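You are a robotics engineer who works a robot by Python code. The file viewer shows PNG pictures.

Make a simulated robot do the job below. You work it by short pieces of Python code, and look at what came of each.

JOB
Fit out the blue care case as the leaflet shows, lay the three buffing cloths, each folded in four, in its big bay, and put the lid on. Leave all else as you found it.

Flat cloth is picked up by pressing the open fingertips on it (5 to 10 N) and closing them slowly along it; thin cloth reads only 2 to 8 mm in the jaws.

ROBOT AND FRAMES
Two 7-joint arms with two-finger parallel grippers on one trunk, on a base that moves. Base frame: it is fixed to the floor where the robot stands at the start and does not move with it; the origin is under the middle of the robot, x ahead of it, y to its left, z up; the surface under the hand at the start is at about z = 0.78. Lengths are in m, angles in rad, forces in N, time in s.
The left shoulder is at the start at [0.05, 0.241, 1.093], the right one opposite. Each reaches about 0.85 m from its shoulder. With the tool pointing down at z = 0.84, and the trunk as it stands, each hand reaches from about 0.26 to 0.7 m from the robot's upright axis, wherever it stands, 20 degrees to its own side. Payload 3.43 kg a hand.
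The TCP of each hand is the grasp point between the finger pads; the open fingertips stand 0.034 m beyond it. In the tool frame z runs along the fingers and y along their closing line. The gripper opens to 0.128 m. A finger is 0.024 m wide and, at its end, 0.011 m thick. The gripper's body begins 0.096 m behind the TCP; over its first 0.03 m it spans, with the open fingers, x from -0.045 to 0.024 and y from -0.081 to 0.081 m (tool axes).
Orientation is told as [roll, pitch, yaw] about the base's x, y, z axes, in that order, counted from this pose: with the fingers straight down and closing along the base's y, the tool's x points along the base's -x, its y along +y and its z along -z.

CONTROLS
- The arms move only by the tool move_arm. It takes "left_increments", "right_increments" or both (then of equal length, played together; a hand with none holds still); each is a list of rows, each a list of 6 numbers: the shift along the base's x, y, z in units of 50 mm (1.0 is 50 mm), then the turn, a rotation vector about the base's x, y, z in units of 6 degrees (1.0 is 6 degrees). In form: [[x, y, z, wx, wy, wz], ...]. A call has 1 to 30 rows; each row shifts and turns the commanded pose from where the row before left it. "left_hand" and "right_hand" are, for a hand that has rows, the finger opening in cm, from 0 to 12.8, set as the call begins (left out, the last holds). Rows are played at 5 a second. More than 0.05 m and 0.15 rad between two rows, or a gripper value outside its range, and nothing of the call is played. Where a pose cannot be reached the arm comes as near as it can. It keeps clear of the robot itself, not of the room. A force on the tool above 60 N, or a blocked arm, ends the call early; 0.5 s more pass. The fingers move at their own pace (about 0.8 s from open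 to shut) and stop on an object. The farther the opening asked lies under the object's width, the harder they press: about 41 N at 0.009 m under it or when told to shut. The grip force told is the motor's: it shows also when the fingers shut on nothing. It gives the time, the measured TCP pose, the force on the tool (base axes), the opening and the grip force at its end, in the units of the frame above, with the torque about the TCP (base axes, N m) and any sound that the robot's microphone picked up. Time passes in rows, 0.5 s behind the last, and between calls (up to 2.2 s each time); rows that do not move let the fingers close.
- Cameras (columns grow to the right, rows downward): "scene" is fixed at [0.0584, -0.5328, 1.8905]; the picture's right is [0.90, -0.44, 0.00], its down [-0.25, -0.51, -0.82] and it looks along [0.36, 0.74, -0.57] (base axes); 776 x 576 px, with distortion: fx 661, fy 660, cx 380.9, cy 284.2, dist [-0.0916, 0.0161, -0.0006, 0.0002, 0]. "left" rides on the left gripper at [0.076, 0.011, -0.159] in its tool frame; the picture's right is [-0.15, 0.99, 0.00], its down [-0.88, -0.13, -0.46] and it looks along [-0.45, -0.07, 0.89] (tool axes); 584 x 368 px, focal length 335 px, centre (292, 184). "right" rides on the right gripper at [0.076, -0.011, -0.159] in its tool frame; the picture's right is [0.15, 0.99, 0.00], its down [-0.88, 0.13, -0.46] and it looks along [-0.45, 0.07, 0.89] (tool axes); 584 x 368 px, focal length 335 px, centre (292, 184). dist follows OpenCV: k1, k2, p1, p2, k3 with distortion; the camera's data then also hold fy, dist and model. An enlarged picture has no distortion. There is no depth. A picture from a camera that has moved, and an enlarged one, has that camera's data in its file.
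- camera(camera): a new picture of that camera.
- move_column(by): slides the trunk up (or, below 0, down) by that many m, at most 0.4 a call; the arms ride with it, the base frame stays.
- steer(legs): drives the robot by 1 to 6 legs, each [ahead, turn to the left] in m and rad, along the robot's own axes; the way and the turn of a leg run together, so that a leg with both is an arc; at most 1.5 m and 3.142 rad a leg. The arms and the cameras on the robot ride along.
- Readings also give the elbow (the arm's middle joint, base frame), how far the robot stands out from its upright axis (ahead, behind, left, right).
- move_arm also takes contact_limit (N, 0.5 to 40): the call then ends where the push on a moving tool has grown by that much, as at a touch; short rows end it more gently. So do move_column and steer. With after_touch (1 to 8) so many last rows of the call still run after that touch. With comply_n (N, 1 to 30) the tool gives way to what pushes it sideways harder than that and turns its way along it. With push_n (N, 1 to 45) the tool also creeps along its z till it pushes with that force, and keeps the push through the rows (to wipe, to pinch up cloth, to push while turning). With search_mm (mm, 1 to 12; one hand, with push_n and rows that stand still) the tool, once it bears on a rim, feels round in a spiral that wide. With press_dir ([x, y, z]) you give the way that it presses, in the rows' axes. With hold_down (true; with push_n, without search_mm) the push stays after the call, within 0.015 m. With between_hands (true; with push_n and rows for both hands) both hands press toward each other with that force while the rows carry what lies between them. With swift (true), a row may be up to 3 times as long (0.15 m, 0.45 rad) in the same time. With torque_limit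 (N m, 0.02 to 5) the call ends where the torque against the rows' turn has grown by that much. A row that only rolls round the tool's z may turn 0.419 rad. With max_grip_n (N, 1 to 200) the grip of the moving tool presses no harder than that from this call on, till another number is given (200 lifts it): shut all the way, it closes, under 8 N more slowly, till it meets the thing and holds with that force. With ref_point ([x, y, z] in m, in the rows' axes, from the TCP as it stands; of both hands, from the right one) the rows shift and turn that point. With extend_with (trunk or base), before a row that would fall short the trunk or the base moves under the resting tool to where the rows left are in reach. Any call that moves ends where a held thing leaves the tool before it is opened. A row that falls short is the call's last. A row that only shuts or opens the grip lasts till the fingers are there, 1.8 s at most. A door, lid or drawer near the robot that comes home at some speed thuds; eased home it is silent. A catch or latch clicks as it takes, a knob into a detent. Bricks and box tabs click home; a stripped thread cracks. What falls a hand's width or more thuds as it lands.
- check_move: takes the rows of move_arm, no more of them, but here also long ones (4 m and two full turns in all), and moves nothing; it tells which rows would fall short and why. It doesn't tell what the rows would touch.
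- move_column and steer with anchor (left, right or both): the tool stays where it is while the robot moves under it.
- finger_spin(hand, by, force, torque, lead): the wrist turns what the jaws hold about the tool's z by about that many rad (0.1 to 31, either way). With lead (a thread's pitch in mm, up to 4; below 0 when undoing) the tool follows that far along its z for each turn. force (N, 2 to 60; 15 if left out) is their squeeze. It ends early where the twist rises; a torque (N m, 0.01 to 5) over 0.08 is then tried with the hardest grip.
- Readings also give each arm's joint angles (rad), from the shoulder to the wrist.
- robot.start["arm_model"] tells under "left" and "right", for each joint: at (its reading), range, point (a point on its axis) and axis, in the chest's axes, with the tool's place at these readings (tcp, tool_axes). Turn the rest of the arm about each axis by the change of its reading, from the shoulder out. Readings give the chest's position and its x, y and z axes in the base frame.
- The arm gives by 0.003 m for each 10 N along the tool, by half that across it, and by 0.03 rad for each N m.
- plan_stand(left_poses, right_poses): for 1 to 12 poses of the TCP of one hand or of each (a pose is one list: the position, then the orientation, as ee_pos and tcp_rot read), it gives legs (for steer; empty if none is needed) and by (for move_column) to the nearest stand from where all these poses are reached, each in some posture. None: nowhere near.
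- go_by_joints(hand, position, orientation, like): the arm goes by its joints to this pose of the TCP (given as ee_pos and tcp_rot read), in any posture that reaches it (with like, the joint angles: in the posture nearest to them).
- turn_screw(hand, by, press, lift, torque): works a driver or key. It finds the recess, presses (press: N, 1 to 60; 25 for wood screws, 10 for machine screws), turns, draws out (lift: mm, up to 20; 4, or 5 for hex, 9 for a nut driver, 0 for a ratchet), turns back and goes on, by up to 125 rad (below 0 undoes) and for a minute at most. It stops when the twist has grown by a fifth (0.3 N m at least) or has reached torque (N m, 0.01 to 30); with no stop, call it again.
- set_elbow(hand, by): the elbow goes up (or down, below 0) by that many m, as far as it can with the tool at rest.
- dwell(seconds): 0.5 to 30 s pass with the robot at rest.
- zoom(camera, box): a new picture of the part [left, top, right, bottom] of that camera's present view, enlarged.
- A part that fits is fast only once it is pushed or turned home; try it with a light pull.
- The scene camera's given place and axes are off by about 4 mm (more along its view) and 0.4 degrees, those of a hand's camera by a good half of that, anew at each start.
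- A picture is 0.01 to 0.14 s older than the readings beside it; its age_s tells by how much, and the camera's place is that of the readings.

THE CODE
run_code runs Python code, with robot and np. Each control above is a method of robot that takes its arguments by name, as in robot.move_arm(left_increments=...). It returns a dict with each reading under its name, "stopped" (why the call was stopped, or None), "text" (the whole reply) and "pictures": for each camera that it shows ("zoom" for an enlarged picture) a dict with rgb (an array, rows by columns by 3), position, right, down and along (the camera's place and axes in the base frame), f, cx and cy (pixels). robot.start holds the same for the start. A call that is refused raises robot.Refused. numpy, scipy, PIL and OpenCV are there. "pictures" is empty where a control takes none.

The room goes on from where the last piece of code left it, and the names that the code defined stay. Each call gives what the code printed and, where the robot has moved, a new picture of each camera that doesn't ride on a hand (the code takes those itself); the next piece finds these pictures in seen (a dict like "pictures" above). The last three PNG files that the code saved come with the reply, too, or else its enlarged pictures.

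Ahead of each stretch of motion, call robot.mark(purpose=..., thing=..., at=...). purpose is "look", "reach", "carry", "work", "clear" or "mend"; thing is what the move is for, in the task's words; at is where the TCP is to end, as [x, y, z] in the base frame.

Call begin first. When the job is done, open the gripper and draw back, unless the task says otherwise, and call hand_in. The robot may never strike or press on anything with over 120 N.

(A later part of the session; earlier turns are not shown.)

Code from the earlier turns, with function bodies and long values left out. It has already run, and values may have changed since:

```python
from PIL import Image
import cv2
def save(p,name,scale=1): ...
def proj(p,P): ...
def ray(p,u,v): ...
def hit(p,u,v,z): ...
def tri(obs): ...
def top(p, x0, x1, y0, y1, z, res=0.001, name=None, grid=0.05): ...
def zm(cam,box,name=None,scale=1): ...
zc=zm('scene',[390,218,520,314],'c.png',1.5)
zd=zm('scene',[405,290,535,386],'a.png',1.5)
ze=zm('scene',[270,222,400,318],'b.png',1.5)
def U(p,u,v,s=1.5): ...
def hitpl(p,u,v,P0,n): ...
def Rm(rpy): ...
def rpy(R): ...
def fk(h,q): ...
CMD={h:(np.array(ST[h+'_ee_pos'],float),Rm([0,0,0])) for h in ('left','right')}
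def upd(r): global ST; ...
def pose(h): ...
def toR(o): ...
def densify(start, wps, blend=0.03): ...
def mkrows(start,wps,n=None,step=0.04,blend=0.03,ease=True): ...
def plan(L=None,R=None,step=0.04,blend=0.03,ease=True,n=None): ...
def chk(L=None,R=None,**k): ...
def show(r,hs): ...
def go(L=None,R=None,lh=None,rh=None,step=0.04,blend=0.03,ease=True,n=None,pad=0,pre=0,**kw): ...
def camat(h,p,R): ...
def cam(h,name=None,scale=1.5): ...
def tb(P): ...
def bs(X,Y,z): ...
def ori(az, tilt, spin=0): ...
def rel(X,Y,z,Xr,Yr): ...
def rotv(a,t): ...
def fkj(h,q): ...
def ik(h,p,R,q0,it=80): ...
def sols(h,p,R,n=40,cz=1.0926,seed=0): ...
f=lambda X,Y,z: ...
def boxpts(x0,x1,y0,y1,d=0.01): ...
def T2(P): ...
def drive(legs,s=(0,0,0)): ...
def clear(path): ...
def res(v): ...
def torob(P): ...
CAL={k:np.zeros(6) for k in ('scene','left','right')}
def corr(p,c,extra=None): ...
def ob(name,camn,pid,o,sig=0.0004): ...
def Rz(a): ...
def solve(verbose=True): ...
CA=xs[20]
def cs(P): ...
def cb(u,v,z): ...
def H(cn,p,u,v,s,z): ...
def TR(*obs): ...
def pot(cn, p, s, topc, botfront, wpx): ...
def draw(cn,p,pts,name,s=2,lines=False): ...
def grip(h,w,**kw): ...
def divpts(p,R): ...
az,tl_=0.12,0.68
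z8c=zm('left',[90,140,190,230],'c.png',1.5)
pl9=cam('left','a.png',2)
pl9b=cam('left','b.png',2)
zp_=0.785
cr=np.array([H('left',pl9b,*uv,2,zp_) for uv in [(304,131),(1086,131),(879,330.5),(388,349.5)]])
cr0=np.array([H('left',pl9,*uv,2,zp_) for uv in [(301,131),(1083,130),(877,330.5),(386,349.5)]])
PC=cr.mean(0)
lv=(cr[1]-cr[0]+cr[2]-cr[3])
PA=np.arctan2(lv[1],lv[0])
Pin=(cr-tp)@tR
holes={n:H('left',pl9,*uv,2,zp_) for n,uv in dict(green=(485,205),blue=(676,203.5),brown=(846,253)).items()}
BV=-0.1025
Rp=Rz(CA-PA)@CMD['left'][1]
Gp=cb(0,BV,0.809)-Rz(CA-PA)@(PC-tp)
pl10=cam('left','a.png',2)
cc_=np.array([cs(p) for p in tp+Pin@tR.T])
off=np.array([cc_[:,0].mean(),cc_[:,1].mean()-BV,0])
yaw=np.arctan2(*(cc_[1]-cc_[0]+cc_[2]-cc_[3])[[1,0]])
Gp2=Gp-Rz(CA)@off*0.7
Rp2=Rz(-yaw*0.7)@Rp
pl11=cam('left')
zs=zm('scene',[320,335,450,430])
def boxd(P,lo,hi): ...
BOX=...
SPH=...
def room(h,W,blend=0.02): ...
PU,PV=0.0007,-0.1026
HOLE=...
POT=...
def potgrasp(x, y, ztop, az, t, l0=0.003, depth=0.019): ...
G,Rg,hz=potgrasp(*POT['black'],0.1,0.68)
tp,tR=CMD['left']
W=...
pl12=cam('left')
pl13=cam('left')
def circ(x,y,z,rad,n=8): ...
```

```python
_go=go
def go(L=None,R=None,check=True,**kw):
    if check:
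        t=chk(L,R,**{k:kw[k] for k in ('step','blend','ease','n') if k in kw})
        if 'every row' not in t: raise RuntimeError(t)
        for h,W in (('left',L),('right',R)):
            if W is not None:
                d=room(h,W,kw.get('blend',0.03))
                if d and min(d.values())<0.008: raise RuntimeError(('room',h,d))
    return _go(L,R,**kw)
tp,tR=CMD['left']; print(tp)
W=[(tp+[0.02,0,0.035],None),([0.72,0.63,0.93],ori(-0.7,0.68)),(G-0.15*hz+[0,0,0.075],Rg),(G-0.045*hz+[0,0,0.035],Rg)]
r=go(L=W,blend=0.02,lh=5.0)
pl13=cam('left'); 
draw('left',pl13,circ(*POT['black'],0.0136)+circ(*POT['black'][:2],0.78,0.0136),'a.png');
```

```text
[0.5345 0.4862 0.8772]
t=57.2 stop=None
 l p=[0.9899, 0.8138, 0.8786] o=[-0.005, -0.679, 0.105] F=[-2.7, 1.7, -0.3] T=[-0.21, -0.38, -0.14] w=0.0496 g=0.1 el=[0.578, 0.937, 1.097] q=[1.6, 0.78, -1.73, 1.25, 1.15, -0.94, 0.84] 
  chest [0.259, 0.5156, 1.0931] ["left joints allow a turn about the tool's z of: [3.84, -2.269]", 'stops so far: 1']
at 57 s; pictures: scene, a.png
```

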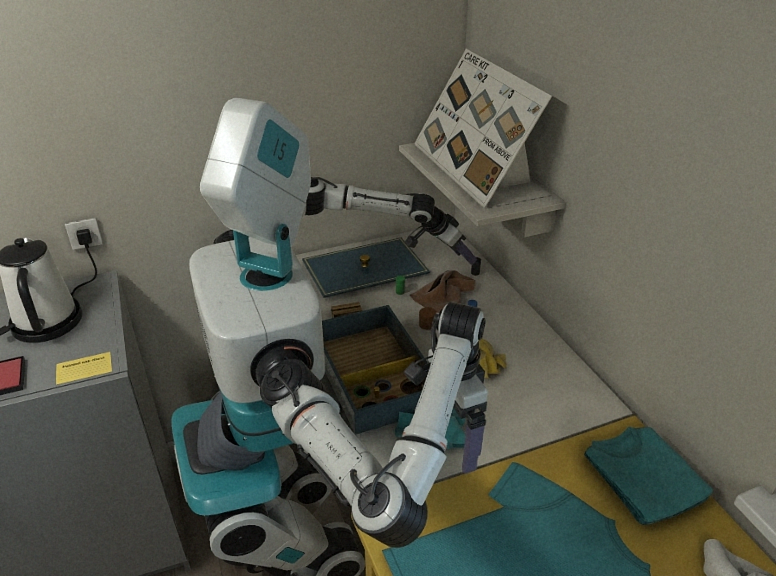

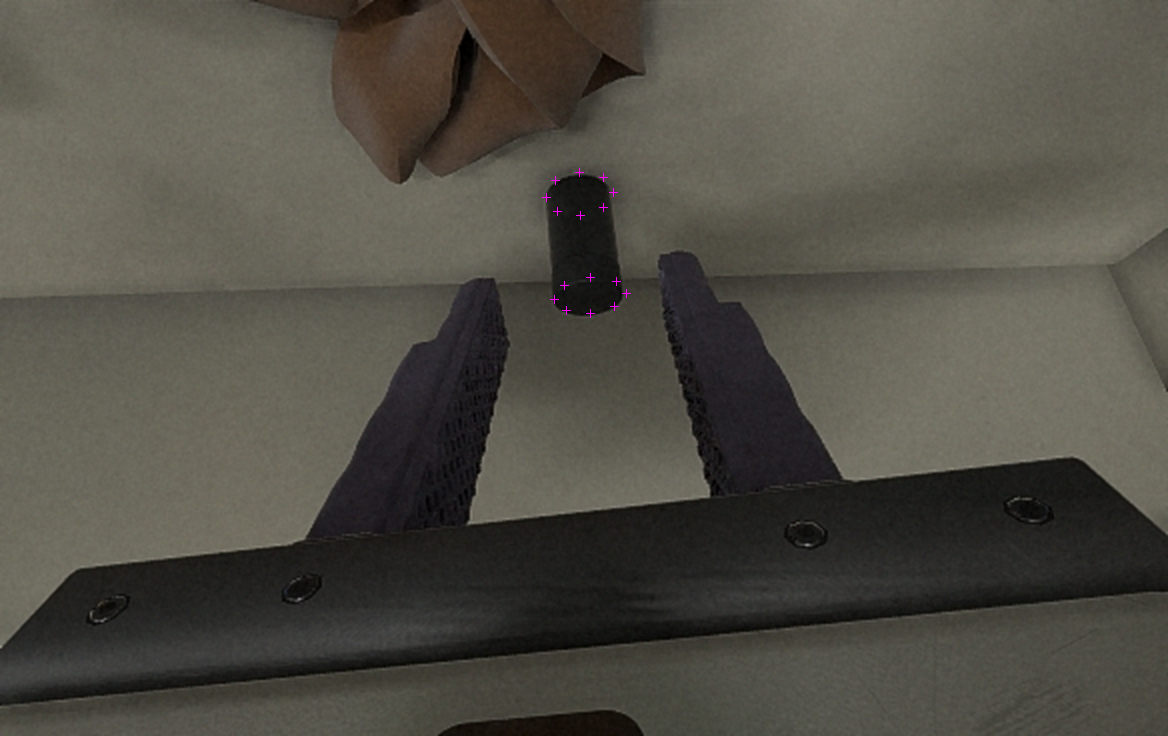

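```python
from scipy.ndimage import map_coordinates, gaussian_filter
def zoomon(cn,P,half,name=None,s=2):
    p=robot.camera(camera=cn)['pictures'][cn]; u,v=proj(corr(p,CAL[cn]),P)[0]; Hh,Ww=p['rgb'].shape[:2]
    hw=half*Ww/Hh; u=np.clip(u,hw,Ww-hw); v=np.clip(v,half,Hh-half)
    return zm(cn,[int(u-hw),int(v-half),int(u+hw),int(v+half)],name,s)
def outline(q,x,y,z0,z1,rad):
    a=np.arange(48)*2*np.pi/48; b=0.0007
    P=np.vstack([np.c_[x+rr*np.cos(a),y+rr*np.sin(a),np.full(48,z)] for rr,z in ((rad-b,z0),(rad,z0+b),(rad,z1-b),(rad-b,z1))])
    uv=proj(q,P); h=cv2.convexHull(uv.astype(np.float32))[:,0].astype(float); h=np.vstack([h,h[:1]])
    L=np.r_[0,np.cumsum(np.linalg.norm(np.diff(h,axis=0),axis=1))]; s=np.linspace(0,L[-1],201)
    c=np.c_[np.interp(s,L,h[:,0]),np.interp(s,L,h[:,1])]; t=np.diff(c,axis=0); t/=np.linalg.norm(t,axis=1)[:,None]
    return (c[1:]+c[:-1])/2,np.c_[t[:,1],-t[:,0]]
def fitpot(cn,p,x,y,z0,z1,rad,name='a.png',rng=0.004):
    q=corr(p,CAL[cn]); I=[gaussian_filter(np.log(p['rgb'][...,k].astype(float)+8),1.0) for k in range(3)]
    def sc(x,y,rad):
        c,n=outline(q,x,y,z0,z1,rad); a=(c+1.5*n)[:,::-1].T; b=(c-1.5*n)[:,::-1].T
        d=np.sqrt(sum((map_coordinates(i,a,order=1,mode='nearest')-map_coordinates(i,b,order=1,mode='nearest'))**2 for i in I)); return np.minimum(d,0.5).mean()
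    best=(x,y,rad)
    for st,n,rs in ((rng/6,6,[0]),(0.0002,3,[-0.0003,0,0.0003])):
        best=max(((best[0]+i*st,best[1]+j*st,best[2]+k) for i in range(-n,n+1) for j in range(-n,n+1) for k in rs),key=lambda v:sc(*v))
    if name:
        im=np.clip(cv2.resize(p['rgb'],None,fx=1.5,fy=1.5,interpolation=cv2.INTER_CUBIC)*1.4,0,255).astype(np.uint8)
        for u,v in (outline(q,best[0],best[1],z0,z1,best[2])[0][::3]+0.5)*1.5-0.5: cv2.circle(im,(int(round(u)),int(round(v))),1,(255,0,255),-1)
        Image.fromarray(im).save(name)
    return np.array(best),round(sc(*best),3)
z=zoomon('left',[*POT['black'][:2],0.805],50)
print(fitpot('left',z,*POT['black'][:2],0.78,0.828,0.0135))
print(fitpot('left',z8c,*POT['black'][:2],0.78,0.828,0.0135,None), fitpot('left',pl9b,*POT['black'][:2],0.78,0.828,0.0135,None))
for n,p in (('black',zc),('green',zc),('red',ze),('blue',zd),('brown',zd)): print(n,fitpot('scene',p,*POT[n][:2],0.78,POT[n][2],0.0228 if n=='brown' else 0.0135,None))
```

```text
(array([1.0513, 0.8202, 0.0135]), np.float64(0.432))
(array([1.0529, 0.8191, 0.0132]), np.float64(0.419)) (array([1.0502, 0.8196, 0.0132]), np.float64(0.5))
black (array([1.0492, 0.8204, 0.0132]), np.float64(0.5))
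green (array([0.8003, 0.8355, 0.0135]), np.float64(0.437))
red (array([0.5381, 1.041 , 0.0135]), np.float64(0.496))
blue (array([0.9199, 0.6437, 0.0132]), np.float64(0.46))
brown (array([0.7945, 0.6679, 0.0231]), np.float64(0.442))
at 57 s; pictures: a.png
```

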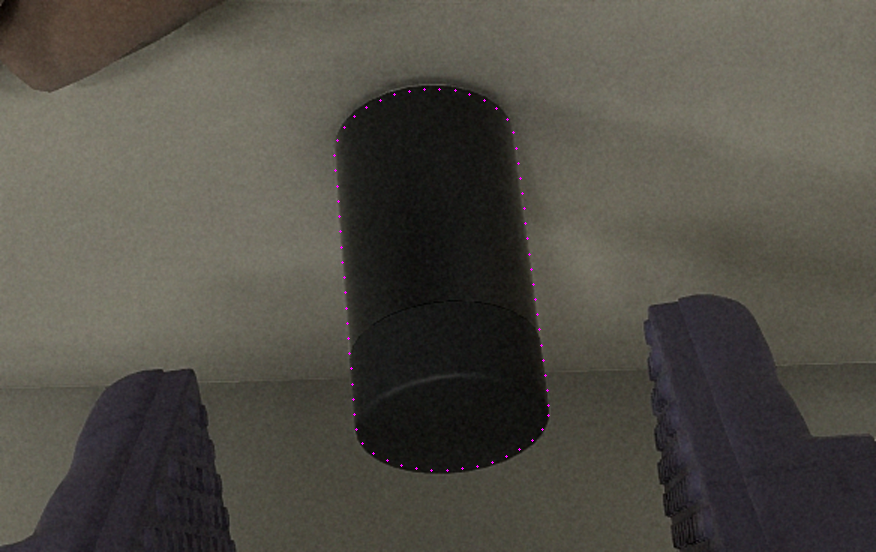

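```python
POT={'black':(1.050,0.820,0.829),'green':(0.8005,0.8357,0.829),'red':(0.5384,1.0414,0.829),'blue':(0.9203,0.6437,0.829),'brown':(0.7946,0.6675,0.823)}
def take(name,az,t,**k):
    global HELD
    G,Rg,hz=potgrasp(*POT[name],az,t,**k)
    r=go(L=[(G,Rg)],step=0.025,blend=0)
    r=grip('left',0,max_grip_n=25)
    tp,tR=pose('left'); b=tR.T@(np.array([*POT[name][:2],0.78])-tp); ax=tR.T@[0,0,1.]
    b[1]=0; HELD=(b,ax,az,t); print('held',b,ax)
def placepose(name,azp):
    b,ax,az,t=HELD; R=ori(azp,t); return cb(*HOLE[name],0.7875)-R@b,R
def potlook(name):
    b,ax,az,t=HELD; tp,tR=pose('left'); B=tp+tR@b; rad=0.0228 if name=='brown' else 0.0135; hh=POT[name][2]-0.78
    print('bottom in case',cs(B),'hole',HOLE[name],'axis',tR@ax)
    z=zoomon('left',B+[0,0,0.01],60)
    draw('left',z,circ(*B,rad,16)+circ(*(B+tR@ax*hh),rad,16)+circ(*cb(*HOLE[name],0.811),rad+0.0062,24),'a.png')
    z=zoomon('scene',B+[0,0,0.01],48)
    draw('scene',z,circ(*B,rad,16)+circ(*(B+tR@ax*hh),rad,16)+circ(*cb(*HOLE[name],0.811),rad+0.0062,24),'b.png',1.5)
take('black',0.1,0.68)
G=CMD['left'][0]; Gp,Rp=placepose('black',CA-np.pi/2)
W=[(G-0.012*hz+[0,0,0.035],None),(G-0.07*hz+[0,0,0.062],None),(G-0.17*hz+[0,-0.04,0.09],None),([0.72,0.58,0.94],ori(-0.9,0.68)),(Gp+[0.0,0,0.085],Rp),(Gp+[0,0,0.03],None)]
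robot.mark(purpose='carry',thing='black pot',at=Gp.tolist())
r=go(L=W,blend=0.015,step=0.035)
potlook('black')
```

```text
t=58.4 stop=None
 l p=[1.0352, 0.8176, 0.8442] o=[-0.003, -0.679, 0.103] F=[-1.2, 2.2, -0.3] T=[-0.15, -0.21, -0.15] w=0.0496 g=0.0 el=[0.6039, 0.893, 1.073] q=[1.5, 0.62, -1.69, 0.91, 1.23, -0.83, 0.66] 
  chest [0.2592, 0.5156, 1.0931] ["left joints allow a turn about the tool's z of: [3.665, -2.443]", 'stops so far: 1']
t=59.7 stop=None
 l p=[1.0356, 0.8181, 0.8441] o=[-0.003, -0.681, 0.101] F=[-1.3, 2.3, -0.2] T=[-0.14, -0.23, -0.2] w=0.0258 g=22.6 el=[0.6039, 0.893, 1.073] q=[1.5, 0.62, -1.69, 0.91, 1.23, -0.83, 0.65] 
  chest [0.2591, 0.5156, 1.0931] ["left joints allow a turn about the tool's z of: [3.665, -2.443]", 'stops so far: 1']
held [0.0291 0.     0.0589] [-0.6296 -0.0023 -0.7769]
Traceback (most recent call last):
  File "code45", line 23, in <module>
    r=go(L=W,blend=0.015,step=0.035)
  File "code43", line 10, in go
    if d and min(d.values())<0.008: raise RuntimeError(('room',h,d))
                                    ^^^^^^^^^^^^^^^^^^^^^^^^^^^^^^^^
RuntimeError: ('room', 'left', {'shelf': 0.007, 'wall': 0.049})
at 60 s; pictures: scene
```

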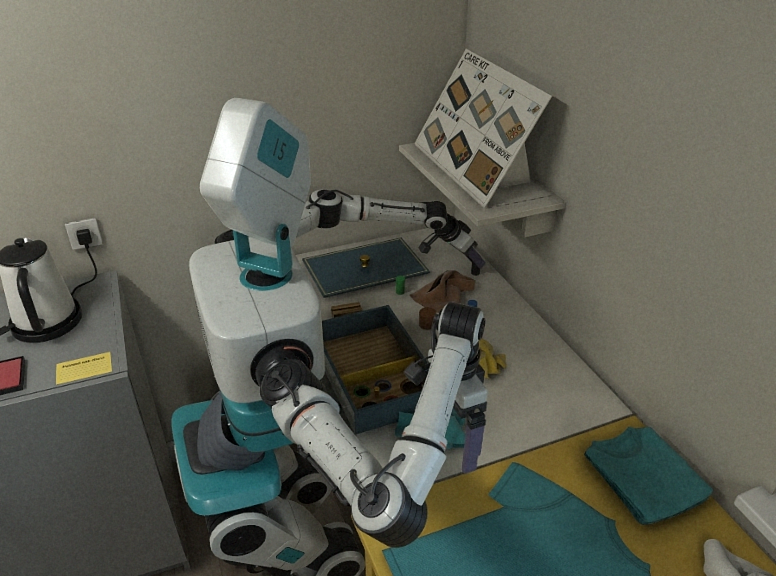

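```python
W=[(G-0.015*hz+[0,0,0.035],ori(0.1,0.8)),(G-0.08*hz+[0,0,0.06],ori(0.1,0.82)),(G-0.19*hz+[0,-0.06,0.09],ori(-0.1,0.74)),([0.72,0.58,0.94],ori(-0.9,0.68)),(Gp+[0.0,0,0.085],Rp),(Gp+[0,0,0.03],None)]
print(room('left',W,0.015))
r=go(L=W,blend=0.015,step=0.035)
potlook('black')
```

```text
{'shelf': 0.036, 'wall': 0.049}
t=65.3 stop=None
 l p=[0.5104, 0.442, 0.882] o=[-0.002, -0.684, -1.658] F=[-1.2, 1.8, -3.0] T=[-0.51, -0.19, 0.39] w=0.0258 g=22.3 el=[0.613, 0.875, 1.102] q=[1.61, 0.55, -1.73, 2.41, 1.25, -0.8, 0.39] 
  chest [0.2591, 0.5156, 1.0931] ["left joints allow a turn about the tool's z of: [6.283, -2.793]", 'stops so far: 1']
bottom in case [-0.0568 -0.1313  0.8179] hole (-0.0568, -0.1309) axis [-0.0005  0.0031  1.    ]
at 65 s; pictures: scene, a.png, b.png
```

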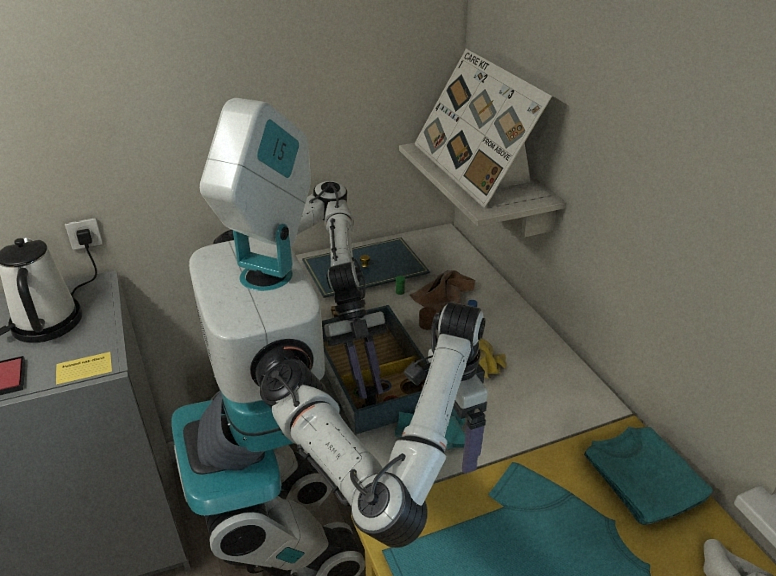

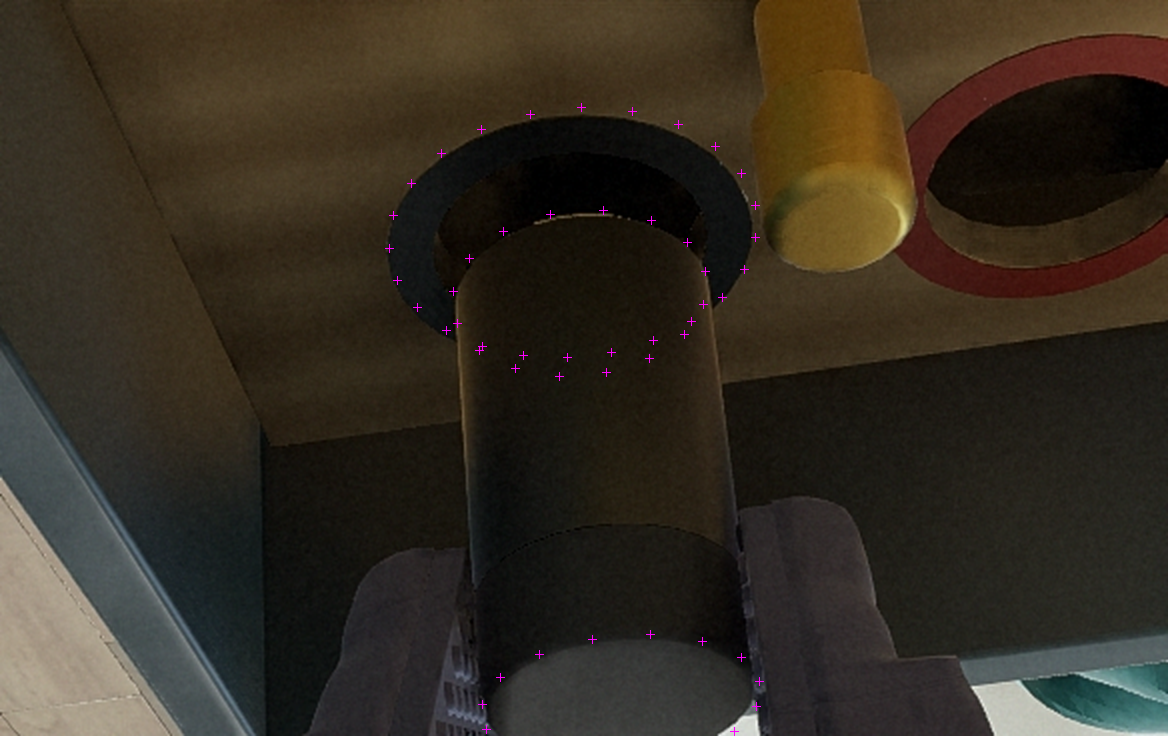

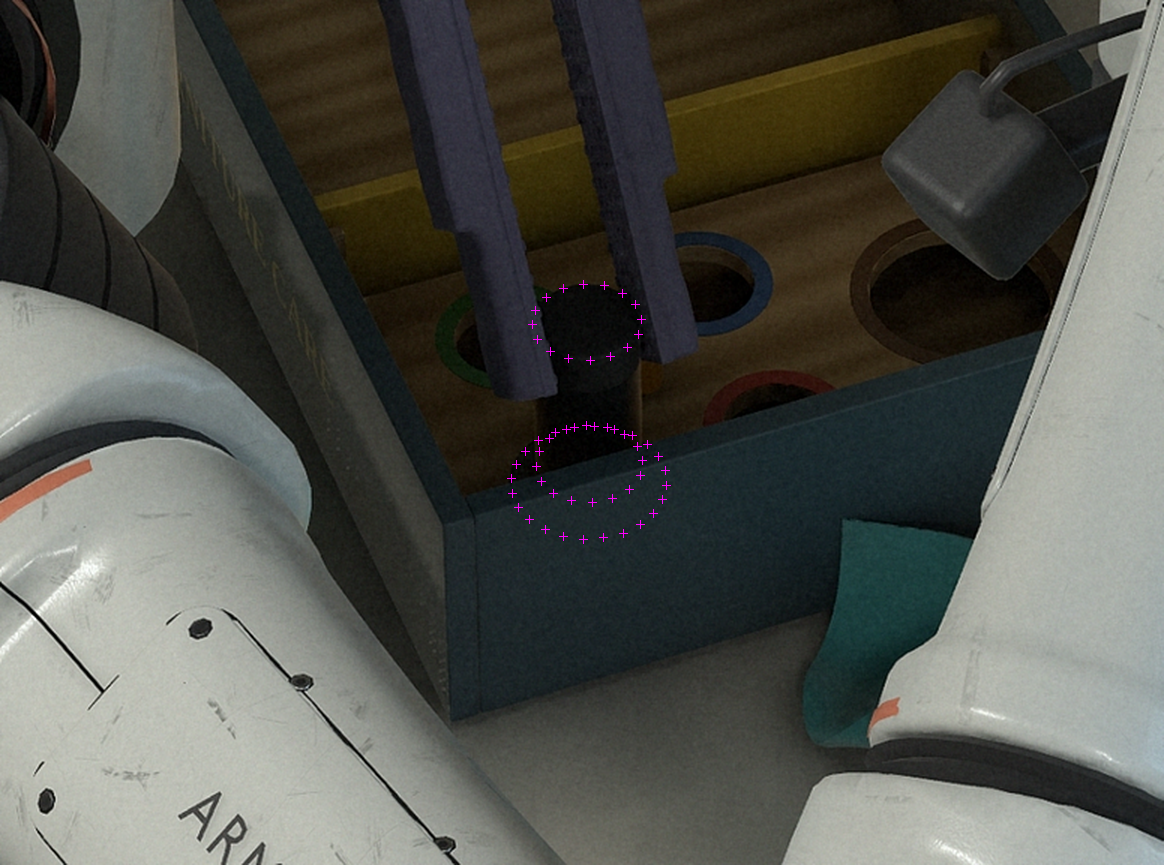

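```python
def setdown(Gp,du=0,dv=0):
    Q=Gp+Rz(CA)@[du,dv,0]
    r=go(L=[(Q+[0,0,0.027],None),(Q+[0,0,-0.003],None)],step=0.006,blend=0,contact_limit=5.5)
    tp,tR=pose('left'); B=cs(tp+tR@HELD[0]); print('bottom',B); return B
B=setdown(Gp,-0.0004,0)
pl=cam('left','a.png',2)
```

```text
t=67.6 stop=stopped in row 7 (left hand): the force on the tool changed by as much as was asked; the commanded pose now lies on the row's line, as far along as the tool got
 l p=[0.5106, 0.4415, 0.8521] o=[-0.002, -0.682, -1.658] F=[0.3, 1.5, -2.3] T=[-0.4, 0.2, 0.32] w=0.0258 g=21.7 el=[0.614, 0.873, 1.083] q=[1.55, 0.54, -1.8, 2.39, 1.12, -0.78, 0.41] 
  chest [0.259, 0.5156, 1.094] ["left joints allow a turn about the tool's z of: [6.109, -3.316]", 'stops so far: 1', "stopped in row 7 (left hand): the force on the tool changed by as much as was asked; the commanded pose now lies on the row's line, as far along as the tool got"]
bottom [-0.0565 -0.1317  0.788 ]
at 68 s; pictures: scene, a.png
```

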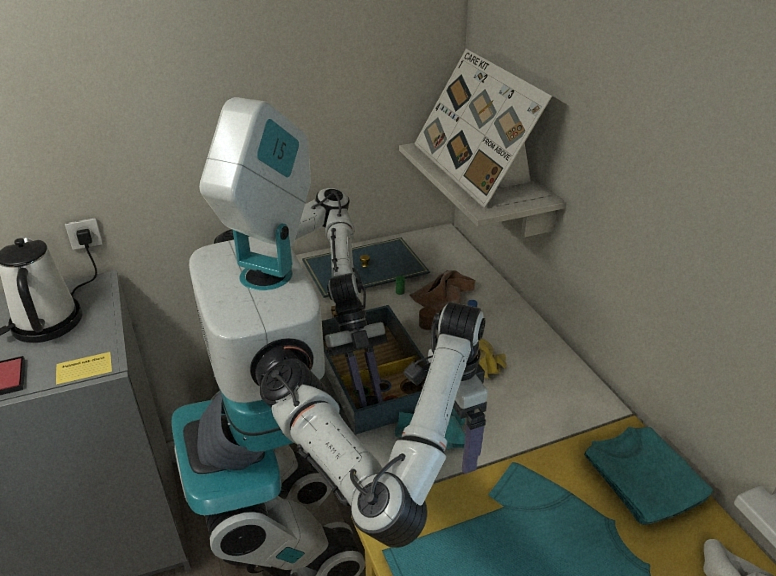

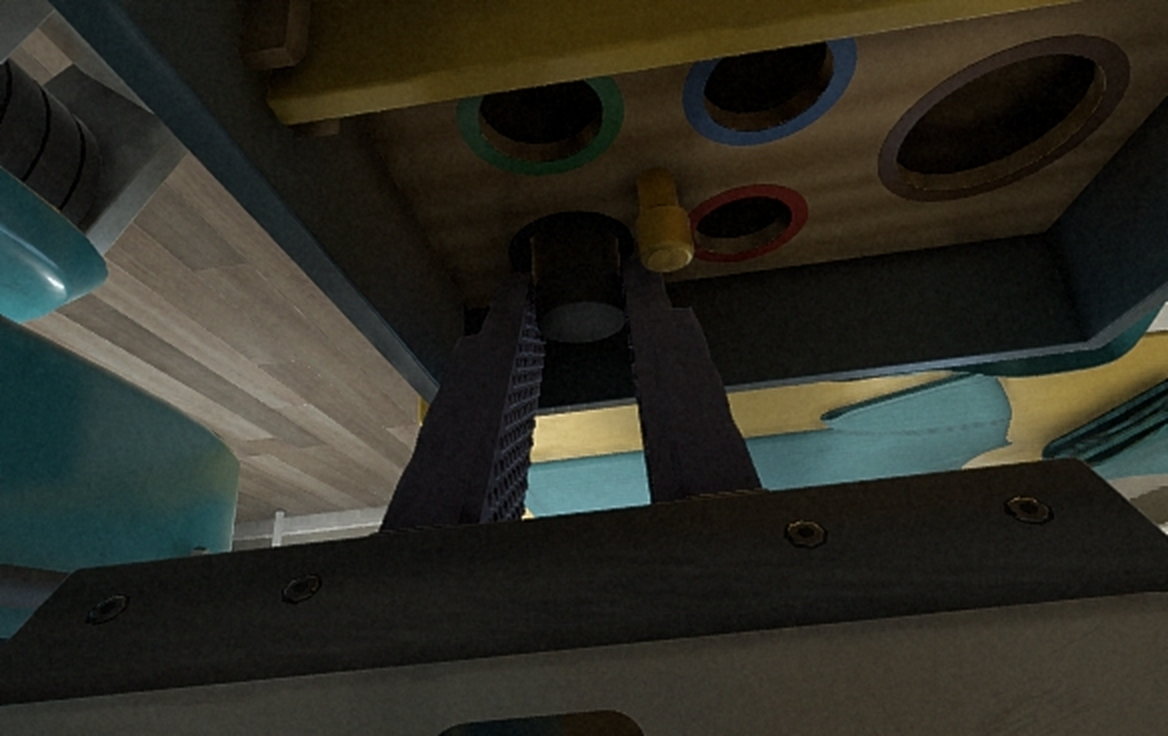

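```python
for k in HOLE: HOLE[k]=(HOLE[k][0]-0.0002,HOLE[k][1]-0.0004)
def nextpot(name,az,t,via=(),opening=5.0,rel=3.5,prev=None,up=0.06,**k):
    global G,Rg,hz
    G,Rg,hz=potgrasp(*POT[name],az,t,**k); tp,tR=CMD['left']
    W=[(tp+[0,0,up],None)]+list(via)+[(G-0.02*Rg[:,2]+[0,0,0.055],Rg),(G-0.02*Rg[:,2]+[0,0,0.015],Rg)]
    t_=chk(L=W+[(G,None)]); print(t_,room('left',W+[(G,None)]))
    if 'every' not in t_: return
    robot.mark(purpose='clear',thing=prev+' pot',at=W[0][0].tolist())
    grip('left',rel)
    robot.mark(purpose='reach',thing=name+' pot',at=G.tolist())
    # rise clear with the narrow opening, open wider on the way
    pl=plan(L=W,blend=0.015); rows=pl['left'][0]
    r=robot.move_arm(left_increments=rows[:2]); upd(r) if False else None
    return
def reachpot(name,az,t,via=(),opening=5.0,rel=3.5,prev=None,up=0.06,**k):
    global G,Rg,hz
    G,Rg,hz=potgrasp(*POT[name],az,t,**k); tp,tR=CMD['left']
    W=[(tp+[0,0,up],None)]+list(via)+[(G-0.02*Rg[:,2]+[0,0,0.055],Rg),(G-0.02*Rg[:,2]+[0,0,0.015],Rg)]
    t_=chk(L=W+[(G,None)]); print(t_,room('left',W+[(G,None)]))
    if 'every' not in t_: return
    robot.mark(purpose='clear',thing=prev+' pot',at=W[0][0].tolist())
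    grip('left',rel)
    go(L=W[:1],step=0.035)
    robot.mark(purpose='reach',thing=name+' pot',at=G.tolist())
    go(L=W[1:],blend=0.02,lh=opening)
    z=zoomon('left',[*POT[name][:2],0.805],55)
    print(POT[name],fitpot('left',z,*POT[name][:2],0.78,POT[name][2],0.0228 if name=='brown' else 0.0135))
del nextpot
reachpot('green',-1.2,0.3,via=[([0.66,0.62,0.925],ori(-1.4,0.5))],prev='black',l0=0.010,depth=0.019)
```

```text
every row is in reach {'shelf': 0.059}
t=68.4 stop=None
 l p=[0.5106, 0.4416, 0.8522] o=[0.002, -0.677, -1.66] F=[-0.2, 1.3, -1.7] T=[-0.27, 0.12, 0.29] w=0.035 g=0.0 el=[0.615, 0.871, 1.084] q=[1.55, 0.54, -1.8, 2.39, 1.13, -0.78, 0.41] 
  chest [0.2591, 0.5156, 1.0941] ["left joints allow a turn about the tool's z of: [6.109, -3.316]", 'stops so far: 1']
t=69.4 stop=None
 l p=[0.5103, 0.4419, 0.9126] o=[0.002, -0.677, -1.66] F=[-0.5, 1.8, -3.5] T=[-0.64, -0.03, 0.22] w=0.035 g=0.1 el=[0.612, 0.875, 1.125] q=[1.69, 0.55, -1.66, 2.42, 1.38, -0.83, 0.38] 
  chest [0.2591, 0.5156, 1.094] ["left joints allow a turn about the tool's z of: [6.283, -2.618]", 'stops so far: 1']
t=72.9 stop=None
 l p=[0.7943, 0.8494, 0.8803] o=[0.005, -0.297, -1.204] F=[-0.2, 1.7, -1.3] T=[-0.22, -0.06, 0.24] w=0.0498 g=0.1 el=[0.487, 1.018, 1.113] q=[1.73, 1.18, -1.75, 1.52, 1.84, -1.33, -0.81] 
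  chest [0.259, 0.5156, 1.0937] ["left joints allow a turn about the tool's z of: [2.094, -3.84]", 'stops so far: 1']
(0.8005, 0.8357, 0.829) (array([0.8003, 0.8343, 0.0132]), np.float64(0.409))
at 73 s; pictures: scene, a.png
```

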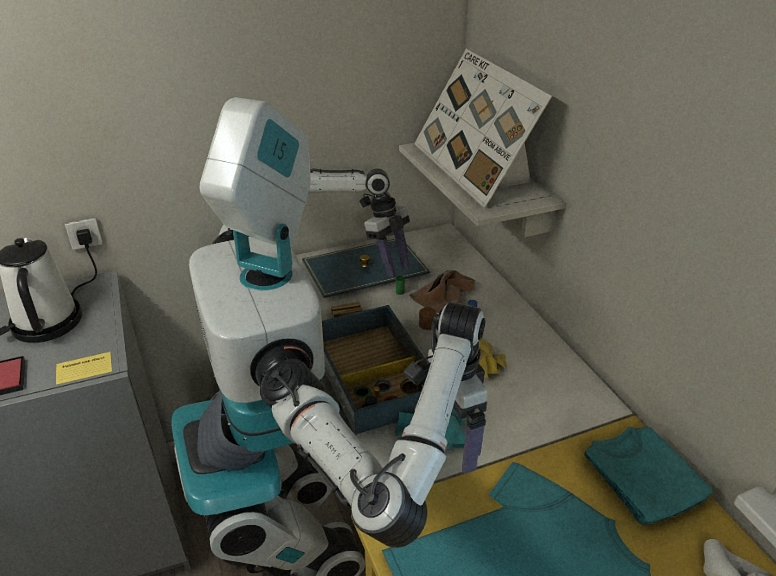

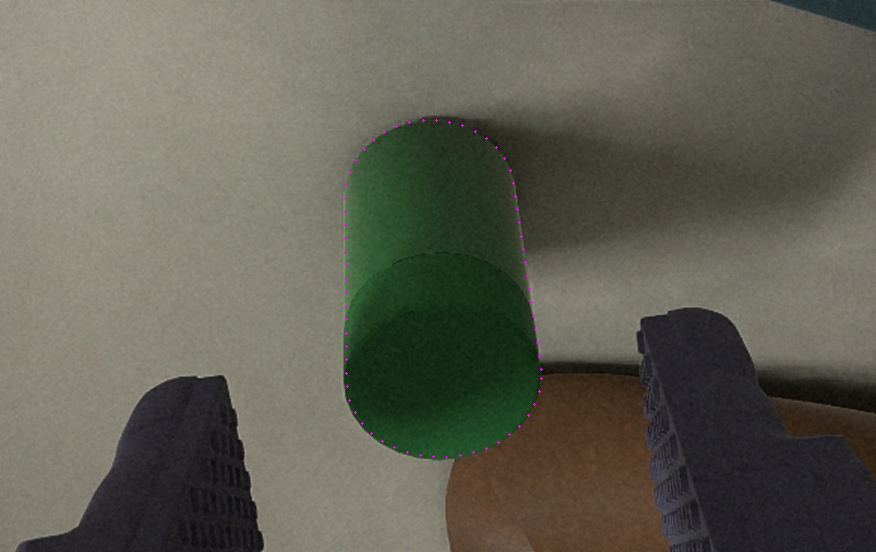

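```python
POT['green']=(0.8004,0.8353,0.829)
take('green',-1.2,0.3,l0=0.010,depth=0.019)
def carrypot(name,via=(),azp=None,lift=0.09):
    global Gp,Rp
    G=CMD['left'][0]; Gp,Rp=placepose(name,CA-np.pi/2 if azp is None else azp)
    W=([(G+[0,0,lift],None)] if lift else [])+list(via)+[(Gp+[0.0,0,0.09],Rp),(Gp+[0,0,0.03],None)]
    robot.mark(purpose='carry',thing=name+' pot',at=Gp.tolist())
    r=go(L=W,blend=0.015,step=0.035); potlook(name)
carrypot('green',lift=0.1)
```

```text
t=73.8 stop=None
 l p=[0.7968, 0.8436, 0.8453] o=[0.005, -0.297, -1.204] F=[-0.2, 0.9, -3.0] T=[-0.32, -0.08, 0.27] w=0.0498 g=0.1 el=[0.492, 1.016, 1.102] q=[1.66, 1.16, -1.76, 1.52, 1.82, -1.25, -0.81] 
  chest [0.2591, 0.5156, 1.0937] ["left joints allow a turn about the tool's z of: [2.094, -3.84]", 'stops so far: 1']
t=75.6 stop=None
 l p=[0.7965, 0.8438, 0.8459] o=[0.005, -0.297, -1.204] F=[-0.3, 1.1, -3.3] T=[-0.37, -0.14, 0.24] w=0.0258 g=22.6 el=[0.492, 1.016, 1.102] q=[1.66, 1.16, -1.76, 1.52, 1.82, -1.25, -0.81] 
  chest [0.2591, 0.5156, 1.0937] ["left joints allow a turn about the tool's z of: [2.094, -3.84]", 'stops so far: 1']
held [0.0104 0.     0.0657] [-0.2927  0.0048 -0.9562]
t=79.9 stop=None
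 l p=[0.5137, 0.4935, 0.883] o=[0.0, -0.3, -1.653] F=[-0.6, 0.6, -1.0] T=[-0.08, -0.04, 0.22] w=0.0258 g=22.0 el=[0.617, 0.841, 1.17] q=[1.84, 0.43, -1.74, 2.36, 1.6, -1.07, 0.36] 
  chest [0.2591, 0.5156, 1.0952] ["left joints allow a turn about the tool's z of: [3.316, -2.618]", 'stops so far: 1']
bottom in case [-0.0578 -0.0746  0.8171] hole (-0.057, -0.0747) axis [0.005  0.0026 1.    ]
at 80 s; pictures: scene, a.png, b.png
```

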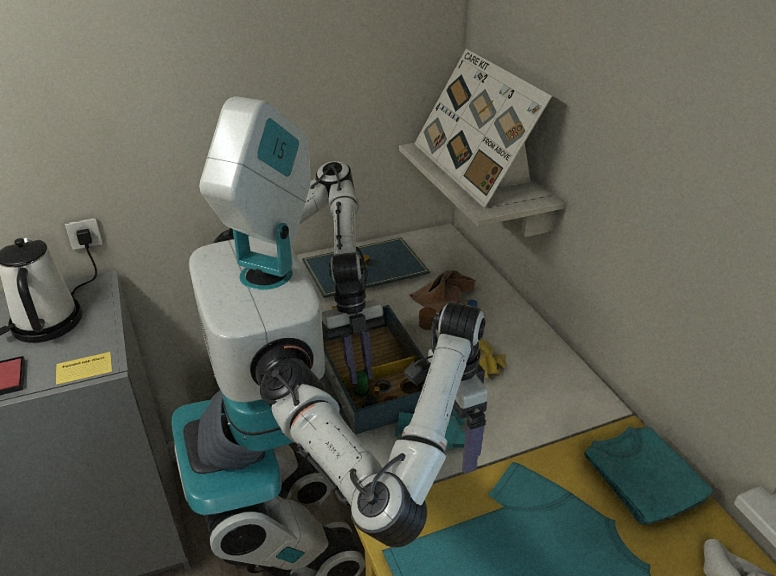

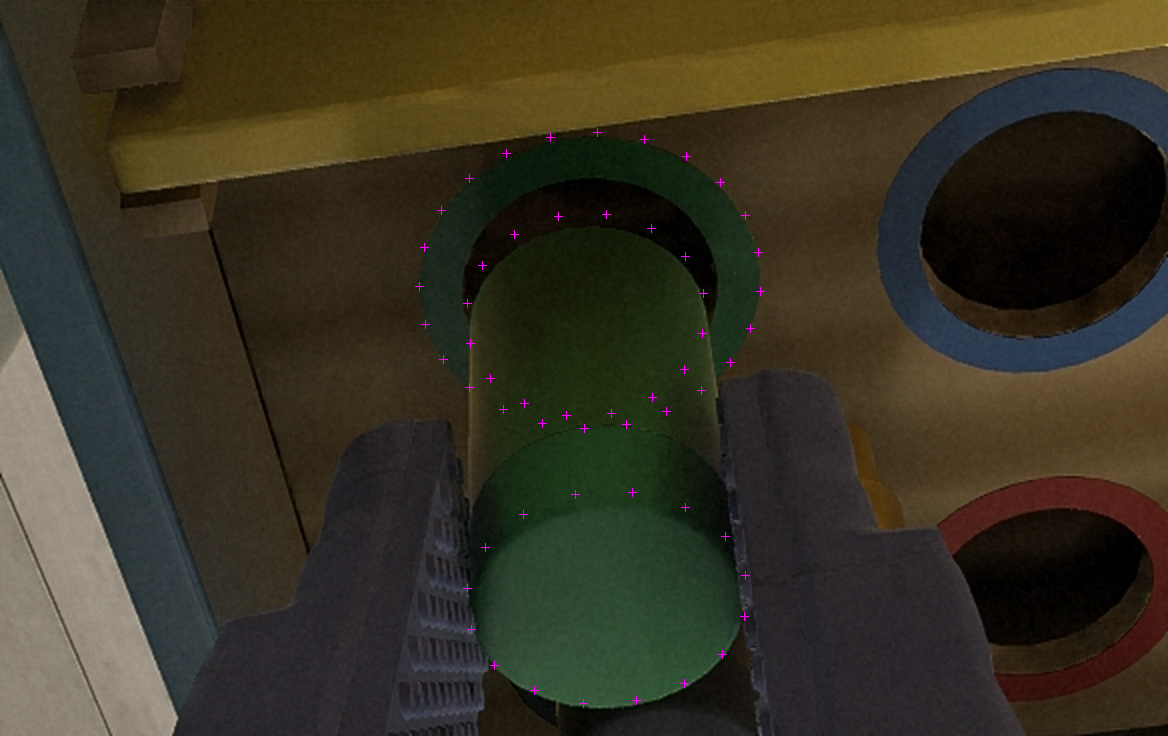

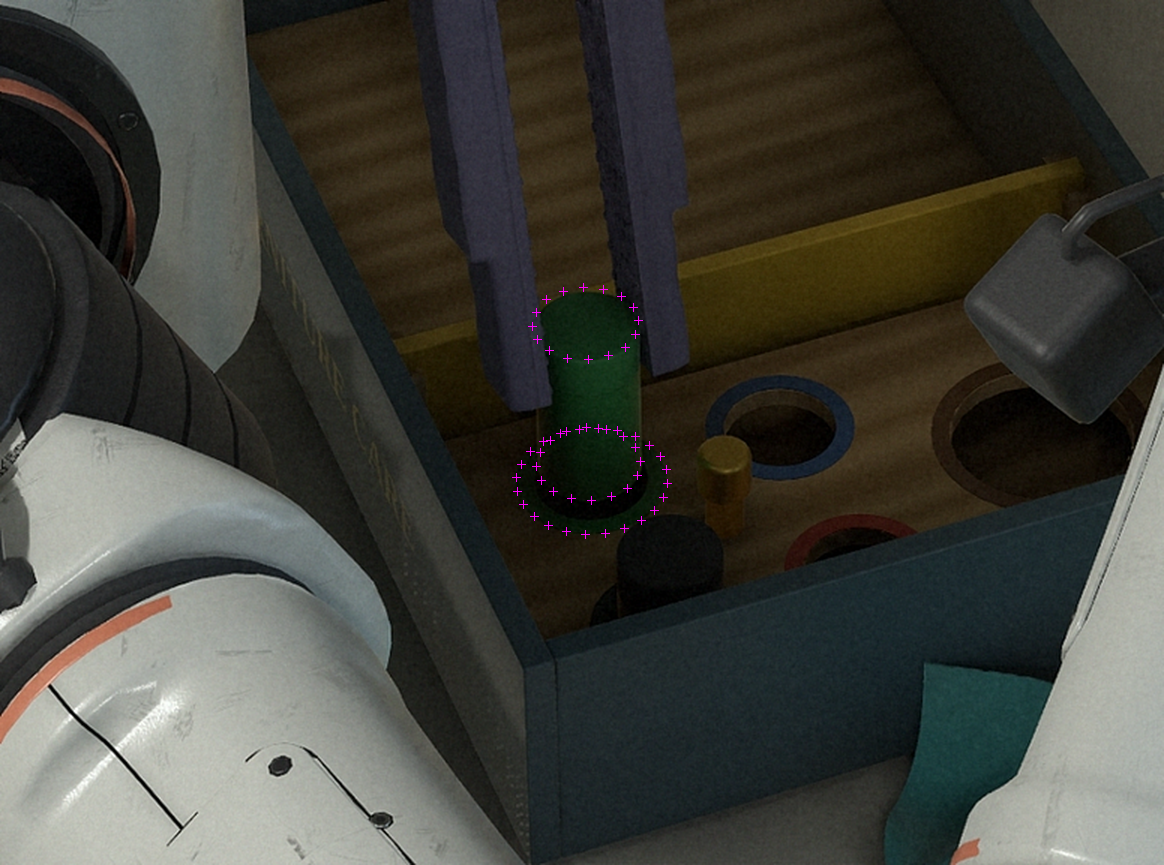

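```python
B=setdown(Gp,0.0004,0.0005)
tp,tR=CMD['left']
for az,t in ((0.0,0.15),(0.5,0.15),(-0.4,0.0),(0.5,0.3)):
    G_,R_,hz_=potgrasp(*POT['red'],az,t,l0=0.011)
    Rq=ori(CA-np.pi/2,t); Q=cb(*HOLE['red'],0.853)
    W=[(tp+[0,0,0.06],None),([0.62,0.78,0.93],ori(-0.7,0.2)),(G_+[0,0,0.06],R_),(G_,None),(G_+[0,0,0.09],None),([0.62,0.78,0.945],ori(-0.7,t)),(Q+[0,0,0.09],Rq),(Q,None)]
    print(az,t,chk(L=W),room('left',W))
```

```text
t=82.1 stop=stopped in row 7 (left hand): the force on the tool changed by as much as was asked; the commanded pose now lies on the row's line, as far along as the tool got
 l p=[0.514, 0.4939, 0.8539] o=[0.002, -0.3, -1.653] F=[-0.7, 0.2, 0.0] T=[0.15, -0.13, 0.36] w=0.0258 g=21.7 el=[0.622, 0.837, 1.151] q=[1.78, 0.42, -1.81, 2.36, 1.48, -1.05, 0.39] 
  chest [0.259, 0.5156, 1.0951] ["left joints allow a turn about the tool's z of: [3.316, -2.618]", 'stops so far: 1', "stopped in row 7 (left hand): the force on the tool changed by as much as was asked; the commanded pose now lies on the row's line, as far along as the tool got"]
bottom [-0.0574 -0.0742  0.788 ]
0.0 0.15 every row is in reach {'wallL': 0.009}
0.5 0.15 every row is in reach {'wallL': 0.023}
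-0.4 0.0 every row is in reach {'wallL': 0.013}
0.5 0.3 every row is in reach {'wallL': 0.035}
at 82 s; pictures: scene
```

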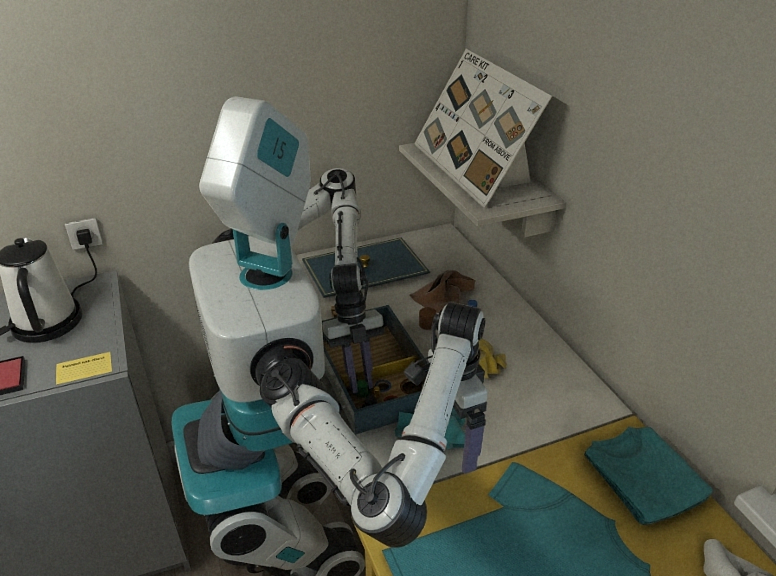

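```python
reachpot('red',0.5,0.25,via=[([0.62,0.78,0.93],ori(-0.6,0.25))],prev='green',l0=0.010)
```

```text
every row is in reach {'wallL': 0.031}
t=82.9 stop=None
 l p=[0.514, 0.494, 0.8538] o=[0.002, -0.299, -1.653] F=[-0.6, 0.0, -1.0] T=[0.11, -0.08, 0.35] w=0.035 g=0.1 el=[0.622, 0.837, 1.151] q=[1.78, 0.42, -1.81, 2.36, 1.48, -1.05, 0.39] 
  chest [0.2591, 0.5156, 1.0952] ["left joints allow a turn about the tool's z of: [3.316, -2.618]", 'stops so far: 1']
t=83.9 stop=None
 l p=[0.5139, 0.4948, 0.9143] o=[0.002, -0.299, -1.653] F=[-0.6, 0.5, -1.3] T=[-0.11, -0.09, 0.1] w=0.035 g=0.1 el=[0.611, 0.847, 1.182] q=[1.88, 0.45, -1.66, 2.35, 1.71, -1.13, 0.32] 
  chest [0.2591, 0.5156, 1.0952] ["left joints allow a turn about the tool's z of: [3.316, -3.491]", 'stops so far: 1']
t=88.4 stop=None
 l p=[0.5292, 1.0357, 0.8797] o=[0.002, -0.248, 0.499] F=[-0.7, 0.9, -0.9] T=[-0.03, -0.1, 0.09] w=0.0498 g=0.0 el=[0.185, 1.023, 1.045] q=[1.86, 2.22, -1.67, 2.26, 1.38, -1.59, 0.6] 
  chest [0.2591, 0.5156, 1.0965] ["left joints allow a turn about the tool's z of: [3.491, -2.443]", 'stops so far: 1']
(0.5384, 1.0414, 0.829) (array([0.5389, 1.0421, 0.0132]), np.float64(0.434))
at 88 s; pictures: scene, a.png
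```

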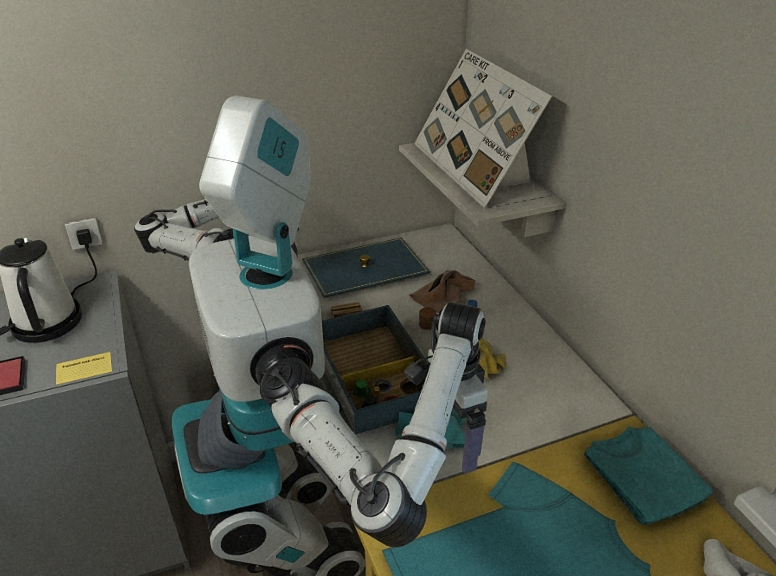

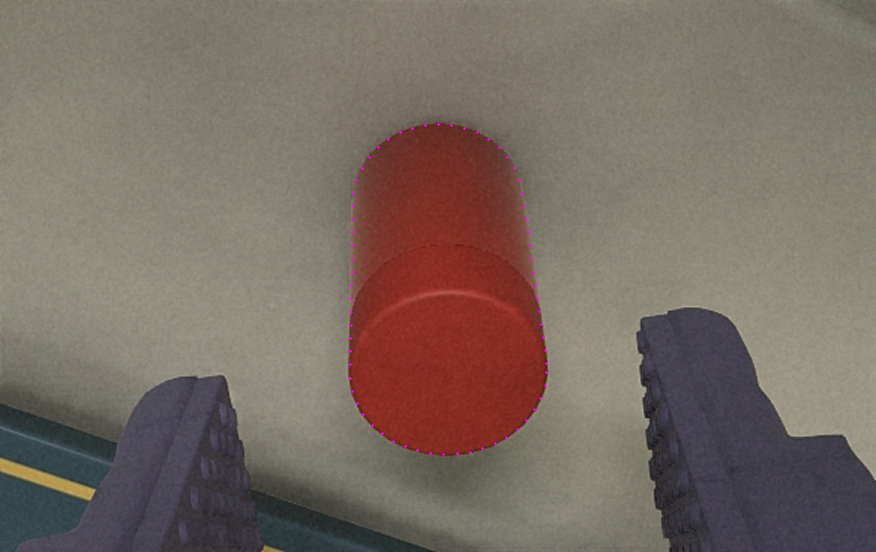

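```python
pl14=cam('left')
POT['red']=(0.5388,1.042,0.829)
take('red',0.5,0.25,l0=0.010)
carrypot('red',via=[([0.62,0.78,0.95],ori(-0.6,0.25))],lift=0.075)
```

```text
t=89.4 stop=None
 l p=[0.5335, 1.0392, 0.8449] o=[0.003, -0.248, 0.499] F=[0.0, 1.7, -0.2] T=[-0.28, 0.03, 0.04] w=0.0498 g=0.0 el=[0.184, 1.022, 1.043] q=[1.85, 2.22, -1.79, 2.24, 1.3, -1.48, 0.6] 
  chest [0.2591, 0.5156, 1.0955] ["left joints allow a turn about the tool's z of: [3.665, -2.443]", 'stops so far: 1']
t=90.9 stop=None
 l p=[0.5332, 1.0386, 0.845] o=[0.003, -0.248, 0.499] F=[0.0, 1.6, -0.5] T=[-0.23, 0.06, 0.03] w=0.0258 g=23.6 el=[0.184, 1.022, 1.043] q=[1.85, 2.22, -1.79, 2.24, 1.3, -1.48, 0.61] 
  chest [0.2591, 0.5156, 1.0954] ["left joints allow a turn about the tool's z of: [3.665, -2.443]", 'stops so far: 1']
held [0.0096 0.     0.0646] [-0.2455  0.0029 -0.9694]
t=96.7 stop=None
 l p=[0.5621, 0.4305, 0.8818] o=[-0.002, -0.244, -1.66] F=[-1.8, 1.5, -1.5] T=[-0.31, -0.26, 0.14] w=0.0258 g=23.4 el=[0.635, 0.7791, 1.138] q=[1.71, 0.23, -1.64, 2.03, 1.63, -1.23, 0.22] 
  chest [0.2591, 0.5156, 1.0952] ["left joints allow a turn about the tool's z of: [3.142, -2.793]", 'stops so far: 1']
bottom in case [-0.0043 -0.1299  0.8168] hole (-0.0042, -0.1313) axis [ 0.0045 -0.0044  1.    ]
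at 97 s; pictures: scene, a.png, b.png
```

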